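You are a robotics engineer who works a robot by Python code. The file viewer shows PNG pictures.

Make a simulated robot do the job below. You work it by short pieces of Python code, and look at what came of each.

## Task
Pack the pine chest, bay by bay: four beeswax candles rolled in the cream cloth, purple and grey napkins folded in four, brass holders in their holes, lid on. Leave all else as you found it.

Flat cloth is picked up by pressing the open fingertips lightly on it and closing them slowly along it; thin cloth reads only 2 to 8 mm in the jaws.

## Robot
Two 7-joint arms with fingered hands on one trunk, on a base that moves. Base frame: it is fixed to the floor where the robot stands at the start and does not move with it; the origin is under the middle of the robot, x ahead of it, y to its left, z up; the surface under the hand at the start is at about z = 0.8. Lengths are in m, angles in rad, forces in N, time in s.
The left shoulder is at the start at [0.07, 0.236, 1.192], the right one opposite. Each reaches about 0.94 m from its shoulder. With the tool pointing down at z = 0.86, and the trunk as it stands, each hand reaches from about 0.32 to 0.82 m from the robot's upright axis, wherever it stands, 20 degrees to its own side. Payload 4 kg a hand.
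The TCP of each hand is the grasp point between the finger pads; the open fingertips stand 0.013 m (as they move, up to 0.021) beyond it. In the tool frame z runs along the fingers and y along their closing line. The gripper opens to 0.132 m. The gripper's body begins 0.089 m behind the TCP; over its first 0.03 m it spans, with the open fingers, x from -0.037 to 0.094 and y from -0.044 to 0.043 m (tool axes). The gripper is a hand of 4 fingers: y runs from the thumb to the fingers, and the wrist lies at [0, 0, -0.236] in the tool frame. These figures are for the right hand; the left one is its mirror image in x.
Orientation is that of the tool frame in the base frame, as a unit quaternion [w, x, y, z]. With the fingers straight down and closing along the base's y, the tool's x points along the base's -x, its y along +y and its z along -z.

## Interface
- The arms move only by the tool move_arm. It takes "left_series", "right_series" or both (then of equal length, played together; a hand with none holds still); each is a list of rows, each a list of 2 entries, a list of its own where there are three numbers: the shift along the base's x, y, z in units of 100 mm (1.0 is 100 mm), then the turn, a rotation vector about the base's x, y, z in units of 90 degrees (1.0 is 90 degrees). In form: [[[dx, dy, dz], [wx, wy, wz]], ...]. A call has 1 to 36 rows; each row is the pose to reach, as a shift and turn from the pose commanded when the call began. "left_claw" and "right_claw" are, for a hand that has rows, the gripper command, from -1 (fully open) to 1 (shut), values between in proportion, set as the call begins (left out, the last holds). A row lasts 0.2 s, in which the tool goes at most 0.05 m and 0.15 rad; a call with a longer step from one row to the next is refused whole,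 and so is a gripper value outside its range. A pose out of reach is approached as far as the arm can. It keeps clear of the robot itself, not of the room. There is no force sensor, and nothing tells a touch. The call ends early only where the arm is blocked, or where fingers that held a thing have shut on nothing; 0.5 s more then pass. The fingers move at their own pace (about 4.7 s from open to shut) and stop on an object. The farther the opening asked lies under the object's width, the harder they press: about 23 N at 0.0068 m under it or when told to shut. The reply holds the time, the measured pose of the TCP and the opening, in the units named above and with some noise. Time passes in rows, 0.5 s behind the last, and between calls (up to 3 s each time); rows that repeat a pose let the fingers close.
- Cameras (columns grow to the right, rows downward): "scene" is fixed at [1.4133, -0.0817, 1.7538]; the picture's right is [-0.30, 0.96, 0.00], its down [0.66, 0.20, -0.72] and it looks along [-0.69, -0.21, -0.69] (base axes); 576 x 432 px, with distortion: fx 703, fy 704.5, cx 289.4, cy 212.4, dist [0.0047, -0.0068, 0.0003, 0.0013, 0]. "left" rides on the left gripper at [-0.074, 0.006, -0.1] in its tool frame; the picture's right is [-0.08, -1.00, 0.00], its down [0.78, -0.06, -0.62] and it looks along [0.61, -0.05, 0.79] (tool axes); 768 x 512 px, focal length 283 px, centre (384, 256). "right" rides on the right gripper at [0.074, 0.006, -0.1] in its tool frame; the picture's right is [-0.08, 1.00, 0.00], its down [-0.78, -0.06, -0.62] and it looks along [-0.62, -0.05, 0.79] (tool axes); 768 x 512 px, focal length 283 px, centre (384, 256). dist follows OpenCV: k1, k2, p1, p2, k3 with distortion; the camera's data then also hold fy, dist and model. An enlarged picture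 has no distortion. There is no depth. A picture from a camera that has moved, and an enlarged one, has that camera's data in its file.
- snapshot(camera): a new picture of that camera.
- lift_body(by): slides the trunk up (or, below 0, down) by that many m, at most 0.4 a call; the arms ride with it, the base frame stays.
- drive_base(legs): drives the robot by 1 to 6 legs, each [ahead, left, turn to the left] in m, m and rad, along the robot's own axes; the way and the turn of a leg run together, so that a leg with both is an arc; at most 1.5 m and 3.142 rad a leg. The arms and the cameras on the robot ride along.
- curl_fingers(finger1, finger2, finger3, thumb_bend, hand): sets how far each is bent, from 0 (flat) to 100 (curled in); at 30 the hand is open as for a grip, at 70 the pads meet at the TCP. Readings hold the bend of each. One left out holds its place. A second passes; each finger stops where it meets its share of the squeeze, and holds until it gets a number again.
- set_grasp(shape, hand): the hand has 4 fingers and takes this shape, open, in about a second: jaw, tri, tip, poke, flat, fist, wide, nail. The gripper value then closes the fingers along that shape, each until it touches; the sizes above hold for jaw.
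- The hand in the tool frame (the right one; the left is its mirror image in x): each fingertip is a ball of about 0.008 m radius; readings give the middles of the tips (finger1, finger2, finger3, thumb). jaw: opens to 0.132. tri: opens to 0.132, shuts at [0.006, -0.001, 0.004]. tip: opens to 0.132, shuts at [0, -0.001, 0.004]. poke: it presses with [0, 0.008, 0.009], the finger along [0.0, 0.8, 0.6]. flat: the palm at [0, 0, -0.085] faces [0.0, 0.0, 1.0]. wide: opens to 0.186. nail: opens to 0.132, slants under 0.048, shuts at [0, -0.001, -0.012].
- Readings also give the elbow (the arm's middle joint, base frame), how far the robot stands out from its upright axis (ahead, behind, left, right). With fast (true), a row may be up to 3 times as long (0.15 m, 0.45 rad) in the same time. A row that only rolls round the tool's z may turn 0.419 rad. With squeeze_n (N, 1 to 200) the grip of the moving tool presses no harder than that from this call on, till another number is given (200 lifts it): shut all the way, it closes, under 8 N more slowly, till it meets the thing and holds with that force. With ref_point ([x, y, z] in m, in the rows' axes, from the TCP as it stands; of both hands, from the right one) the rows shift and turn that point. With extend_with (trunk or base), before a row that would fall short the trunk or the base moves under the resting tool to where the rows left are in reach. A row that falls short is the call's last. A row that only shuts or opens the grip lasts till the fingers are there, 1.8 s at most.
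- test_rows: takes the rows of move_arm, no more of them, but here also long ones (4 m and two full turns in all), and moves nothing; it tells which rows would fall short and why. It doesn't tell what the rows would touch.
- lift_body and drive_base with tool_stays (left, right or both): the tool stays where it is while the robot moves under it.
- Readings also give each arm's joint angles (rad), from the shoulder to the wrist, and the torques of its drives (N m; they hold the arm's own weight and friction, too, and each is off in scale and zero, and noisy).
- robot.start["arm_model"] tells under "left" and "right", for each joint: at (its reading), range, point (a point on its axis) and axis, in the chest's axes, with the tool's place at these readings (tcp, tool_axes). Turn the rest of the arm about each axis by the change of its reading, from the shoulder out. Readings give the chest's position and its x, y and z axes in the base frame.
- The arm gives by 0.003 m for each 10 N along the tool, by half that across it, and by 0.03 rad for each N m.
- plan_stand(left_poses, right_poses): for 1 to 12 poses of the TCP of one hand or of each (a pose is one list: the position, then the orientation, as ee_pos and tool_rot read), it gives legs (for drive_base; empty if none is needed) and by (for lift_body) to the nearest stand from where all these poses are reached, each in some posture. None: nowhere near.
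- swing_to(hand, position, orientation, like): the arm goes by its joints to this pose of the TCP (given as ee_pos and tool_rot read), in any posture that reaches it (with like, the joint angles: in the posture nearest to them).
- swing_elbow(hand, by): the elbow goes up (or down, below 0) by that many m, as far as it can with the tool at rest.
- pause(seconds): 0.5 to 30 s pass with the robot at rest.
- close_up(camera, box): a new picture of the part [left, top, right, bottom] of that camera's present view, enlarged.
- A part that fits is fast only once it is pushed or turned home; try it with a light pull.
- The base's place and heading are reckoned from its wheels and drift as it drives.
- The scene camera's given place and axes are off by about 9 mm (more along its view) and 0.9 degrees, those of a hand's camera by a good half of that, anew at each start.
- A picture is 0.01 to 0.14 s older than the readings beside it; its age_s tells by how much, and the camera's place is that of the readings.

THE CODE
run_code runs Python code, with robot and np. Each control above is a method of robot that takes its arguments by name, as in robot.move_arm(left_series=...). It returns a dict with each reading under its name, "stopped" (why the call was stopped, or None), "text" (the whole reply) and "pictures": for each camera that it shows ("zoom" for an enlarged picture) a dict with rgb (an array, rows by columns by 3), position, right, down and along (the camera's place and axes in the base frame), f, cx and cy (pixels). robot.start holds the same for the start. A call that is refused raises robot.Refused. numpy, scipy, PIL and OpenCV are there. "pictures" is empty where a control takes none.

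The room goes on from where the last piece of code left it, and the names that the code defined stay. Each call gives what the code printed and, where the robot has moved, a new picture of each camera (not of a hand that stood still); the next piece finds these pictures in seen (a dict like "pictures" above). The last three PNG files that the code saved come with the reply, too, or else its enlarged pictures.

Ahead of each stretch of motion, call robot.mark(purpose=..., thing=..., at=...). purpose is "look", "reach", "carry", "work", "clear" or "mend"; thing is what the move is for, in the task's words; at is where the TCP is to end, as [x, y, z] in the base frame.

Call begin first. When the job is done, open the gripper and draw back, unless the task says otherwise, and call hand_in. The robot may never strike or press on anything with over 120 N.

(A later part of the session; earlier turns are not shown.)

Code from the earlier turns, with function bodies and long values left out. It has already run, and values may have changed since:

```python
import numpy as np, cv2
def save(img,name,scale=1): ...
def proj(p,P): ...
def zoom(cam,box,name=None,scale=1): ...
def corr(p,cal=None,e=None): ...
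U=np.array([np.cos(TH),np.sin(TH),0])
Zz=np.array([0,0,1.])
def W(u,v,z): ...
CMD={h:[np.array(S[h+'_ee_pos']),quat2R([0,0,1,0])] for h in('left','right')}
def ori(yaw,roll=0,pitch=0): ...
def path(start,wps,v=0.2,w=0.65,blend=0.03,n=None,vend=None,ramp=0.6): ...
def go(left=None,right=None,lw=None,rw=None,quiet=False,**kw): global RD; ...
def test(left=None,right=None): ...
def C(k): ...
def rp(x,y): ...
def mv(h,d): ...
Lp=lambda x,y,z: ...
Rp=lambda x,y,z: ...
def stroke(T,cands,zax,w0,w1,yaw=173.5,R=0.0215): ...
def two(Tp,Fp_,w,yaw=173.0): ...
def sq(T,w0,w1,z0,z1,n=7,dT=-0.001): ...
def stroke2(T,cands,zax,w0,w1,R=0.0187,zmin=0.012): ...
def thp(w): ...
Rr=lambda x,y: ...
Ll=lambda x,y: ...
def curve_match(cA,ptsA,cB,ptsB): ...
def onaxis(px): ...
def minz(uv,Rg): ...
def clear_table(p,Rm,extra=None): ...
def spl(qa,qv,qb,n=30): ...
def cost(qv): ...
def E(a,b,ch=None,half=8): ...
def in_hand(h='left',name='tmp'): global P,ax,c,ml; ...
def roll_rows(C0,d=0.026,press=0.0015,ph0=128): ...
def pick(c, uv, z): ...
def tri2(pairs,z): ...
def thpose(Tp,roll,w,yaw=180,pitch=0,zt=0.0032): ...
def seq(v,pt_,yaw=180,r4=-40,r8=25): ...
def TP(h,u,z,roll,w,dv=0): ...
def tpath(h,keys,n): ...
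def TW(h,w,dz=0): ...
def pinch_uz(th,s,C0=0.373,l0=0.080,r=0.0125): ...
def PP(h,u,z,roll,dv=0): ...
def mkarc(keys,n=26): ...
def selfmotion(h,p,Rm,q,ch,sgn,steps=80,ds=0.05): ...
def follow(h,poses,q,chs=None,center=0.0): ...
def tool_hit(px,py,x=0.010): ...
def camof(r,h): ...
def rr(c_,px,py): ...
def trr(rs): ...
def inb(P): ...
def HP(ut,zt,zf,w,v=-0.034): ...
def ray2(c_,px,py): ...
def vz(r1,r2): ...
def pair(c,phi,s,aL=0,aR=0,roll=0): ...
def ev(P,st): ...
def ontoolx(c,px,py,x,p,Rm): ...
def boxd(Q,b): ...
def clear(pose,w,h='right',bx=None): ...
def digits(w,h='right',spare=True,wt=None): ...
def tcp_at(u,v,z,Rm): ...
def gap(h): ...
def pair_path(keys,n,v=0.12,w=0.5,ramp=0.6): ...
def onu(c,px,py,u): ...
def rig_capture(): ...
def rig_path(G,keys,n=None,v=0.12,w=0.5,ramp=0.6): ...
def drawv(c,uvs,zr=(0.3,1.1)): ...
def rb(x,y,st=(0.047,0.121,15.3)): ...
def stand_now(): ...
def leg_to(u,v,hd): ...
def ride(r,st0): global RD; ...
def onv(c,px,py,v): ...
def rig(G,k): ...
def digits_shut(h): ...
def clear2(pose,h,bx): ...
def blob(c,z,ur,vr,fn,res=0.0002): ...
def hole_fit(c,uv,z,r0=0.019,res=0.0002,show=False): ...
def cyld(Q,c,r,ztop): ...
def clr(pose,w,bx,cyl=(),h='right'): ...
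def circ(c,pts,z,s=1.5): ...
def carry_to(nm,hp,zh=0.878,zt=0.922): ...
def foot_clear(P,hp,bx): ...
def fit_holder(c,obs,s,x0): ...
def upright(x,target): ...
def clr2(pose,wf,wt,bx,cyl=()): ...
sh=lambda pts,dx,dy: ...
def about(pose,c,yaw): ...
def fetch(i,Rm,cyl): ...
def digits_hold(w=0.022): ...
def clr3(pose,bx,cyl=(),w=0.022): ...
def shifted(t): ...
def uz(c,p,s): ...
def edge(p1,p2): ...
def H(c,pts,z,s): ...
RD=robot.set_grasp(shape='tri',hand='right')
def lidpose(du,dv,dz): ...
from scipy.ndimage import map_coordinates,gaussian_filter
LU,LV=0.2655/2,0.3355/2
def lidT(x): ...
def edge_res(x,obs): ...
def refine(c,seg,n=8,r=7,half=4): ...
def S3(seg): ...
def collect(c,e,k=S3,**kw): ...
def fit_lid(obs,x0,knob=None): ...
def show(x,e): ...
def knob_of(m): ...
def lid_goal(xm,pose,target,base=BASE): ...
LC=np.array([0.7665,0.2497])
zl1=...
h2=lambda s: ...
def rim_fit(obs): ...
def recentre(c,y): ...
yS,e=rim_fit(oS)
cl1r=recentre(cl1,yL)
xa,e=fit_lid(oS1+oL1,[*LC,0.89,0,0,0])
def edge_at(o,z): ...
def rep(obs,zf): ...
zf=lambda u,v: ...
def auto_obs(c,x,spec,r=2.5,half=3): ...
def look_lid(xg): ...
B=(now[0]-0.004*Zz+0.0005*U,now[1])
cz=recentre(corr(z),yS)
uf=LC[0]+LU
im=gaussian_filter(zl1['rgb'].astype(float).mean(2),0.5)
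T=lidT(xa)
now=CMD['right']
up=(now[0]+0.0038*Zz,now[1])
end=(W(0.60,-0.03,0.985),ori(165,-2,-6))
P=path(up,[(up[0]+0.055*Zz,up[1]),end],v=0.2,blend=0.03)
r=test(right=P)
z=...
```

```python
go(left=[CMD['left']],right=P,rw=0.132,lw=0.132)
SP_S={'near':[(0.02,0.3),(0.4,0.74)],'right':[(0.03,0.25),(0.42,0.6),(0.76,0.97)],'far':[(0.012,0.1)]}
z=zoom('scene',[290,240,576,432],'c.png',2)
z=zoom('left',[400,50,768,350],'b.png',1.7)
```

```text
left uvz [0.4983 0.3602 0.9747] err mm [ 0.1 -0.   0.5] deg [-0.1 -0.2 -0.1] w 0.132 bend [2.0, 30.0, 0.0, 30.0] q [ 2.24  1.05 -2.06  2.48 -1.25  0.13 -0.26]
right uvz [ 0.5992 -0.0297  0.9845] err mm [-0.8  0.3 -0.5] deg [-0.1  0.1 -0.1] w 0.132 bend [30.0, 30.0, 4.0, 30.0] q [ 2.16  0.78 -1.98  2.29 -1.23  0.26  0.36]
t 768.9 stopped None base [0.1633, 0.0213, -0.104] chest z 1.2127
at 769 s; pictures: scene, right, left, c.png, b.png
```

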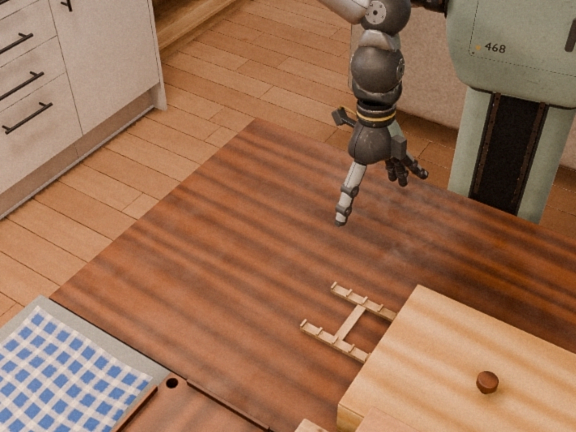

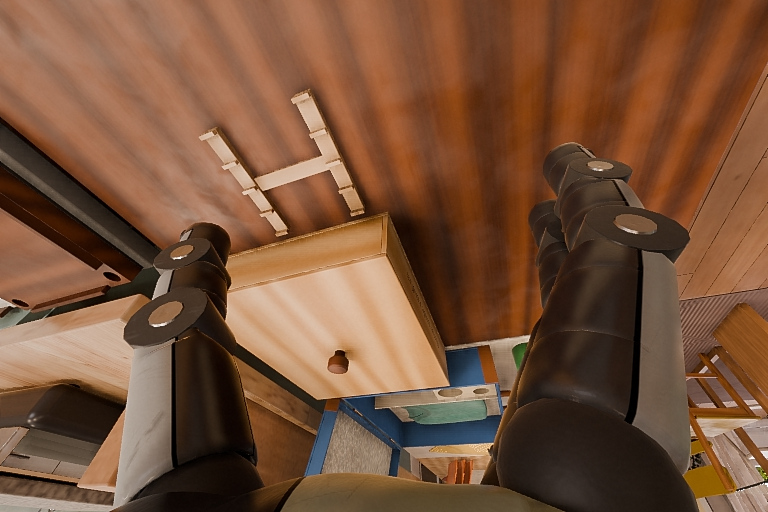

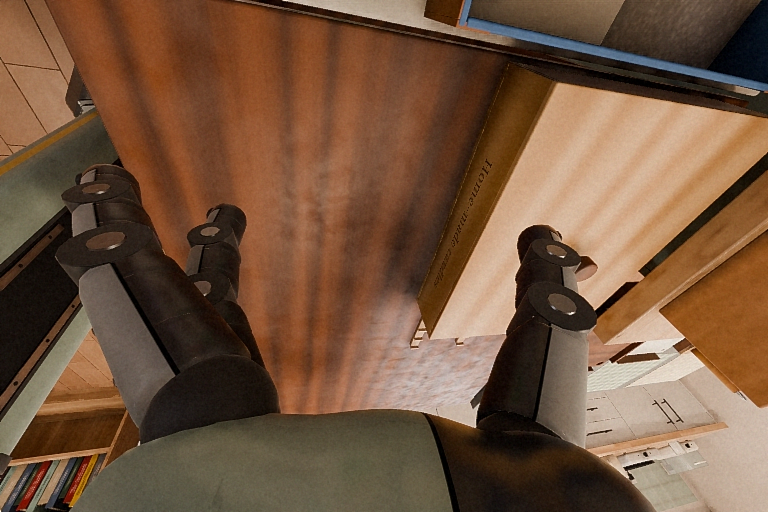

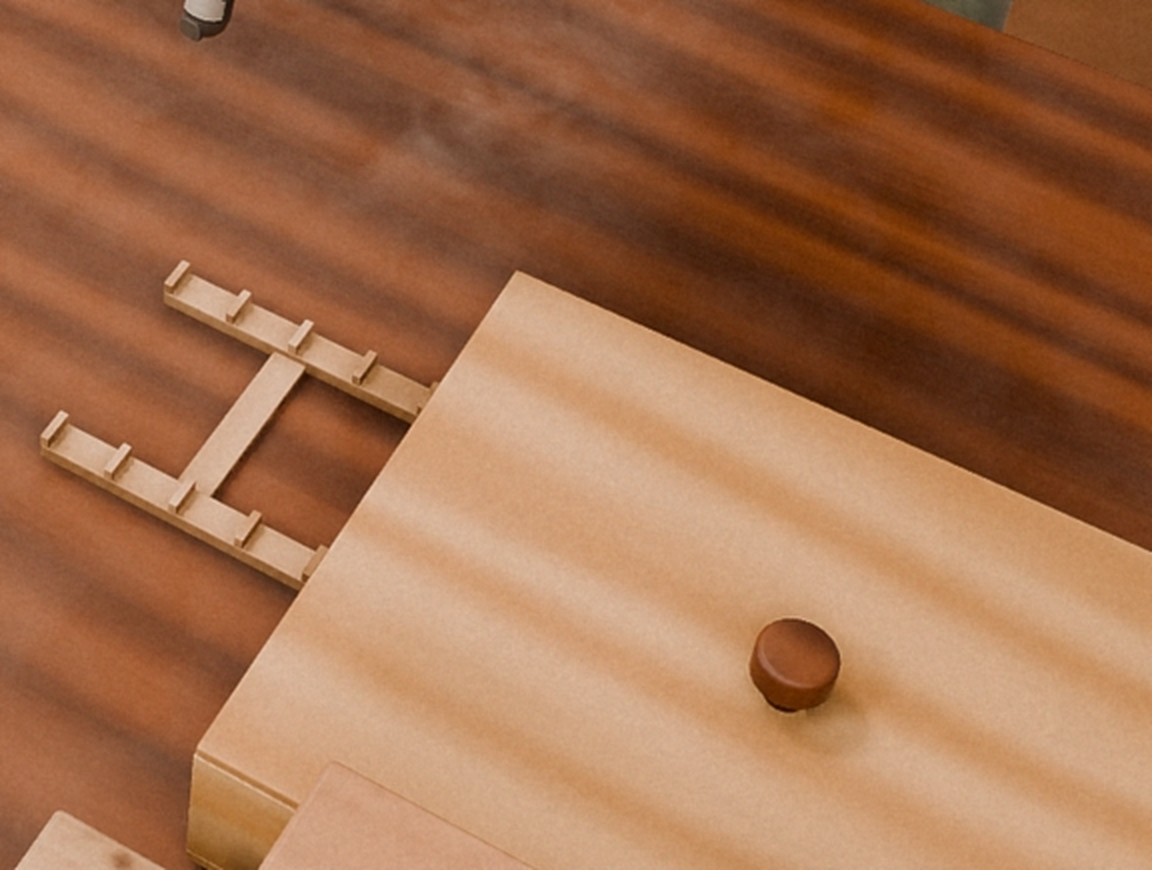

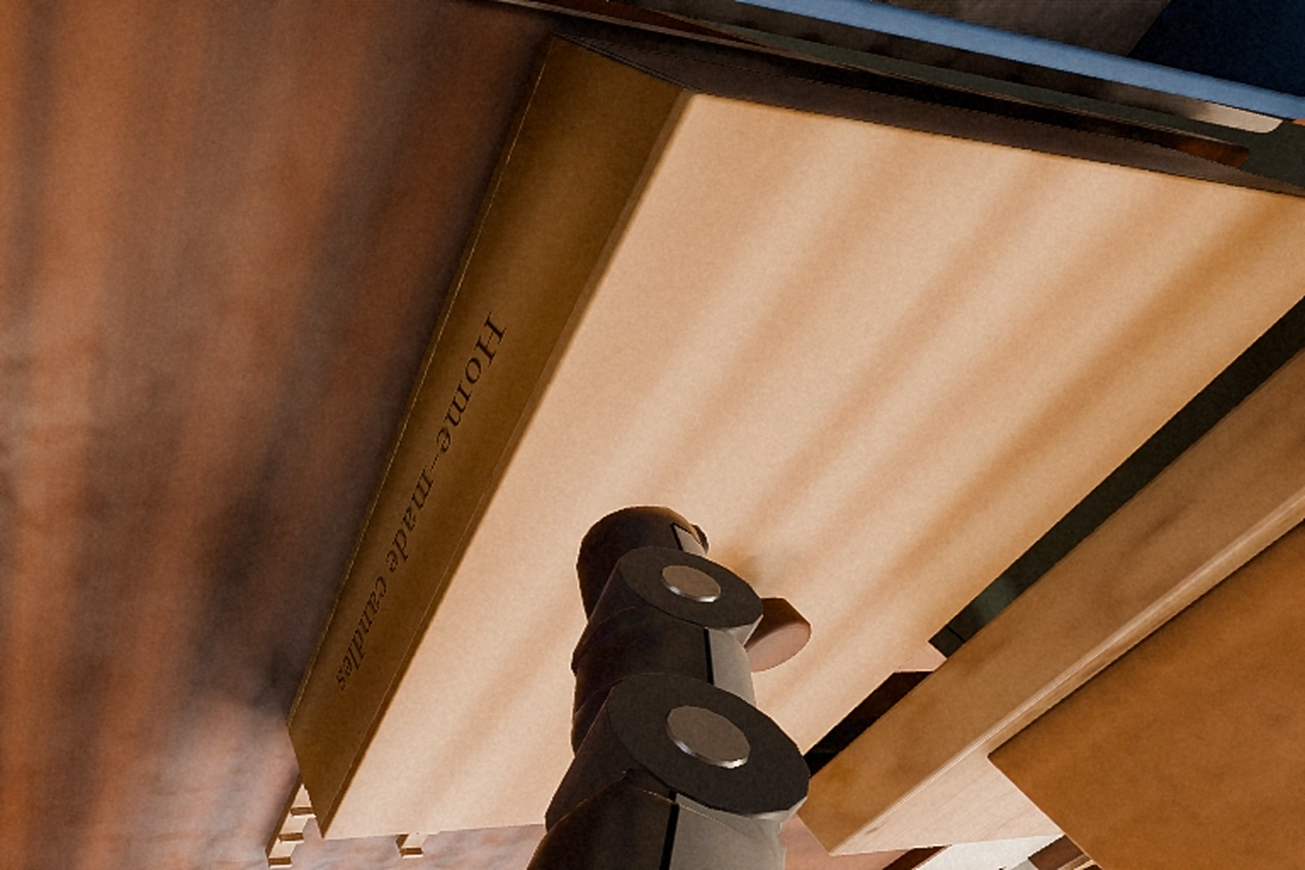

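```python
z=zoom('right',[220,190,460,400],'a.png',1.7)
s0=robot.start['pictures']['scene']['rgb'];s1=robot.snapshot(camera='scene')['pictures']['scene']['rgb']
save(np.hstack([s0,s1]),'b.png',1.4)
```

```text
at 769 s; pictures: a.png, b.png
```

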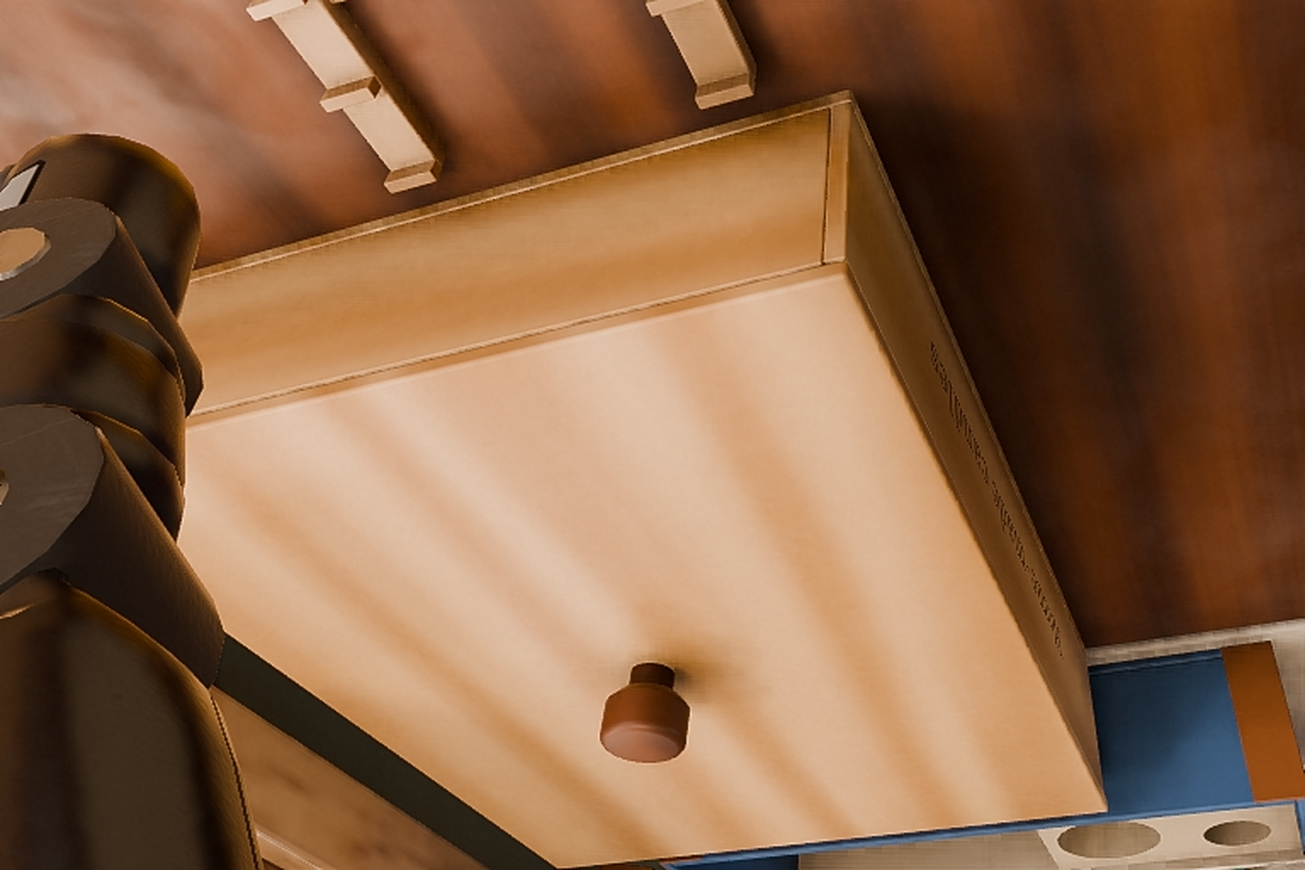

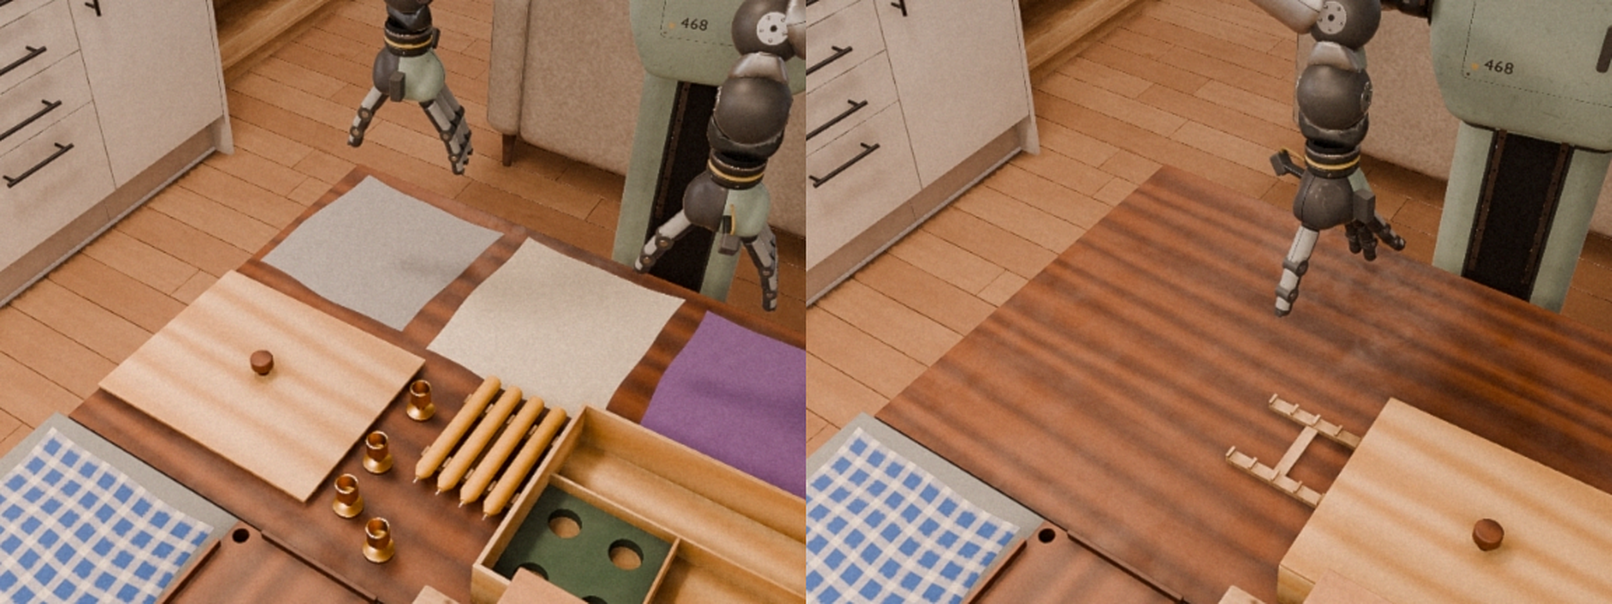

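Request:
hand_in()

```text
Handed in.
```

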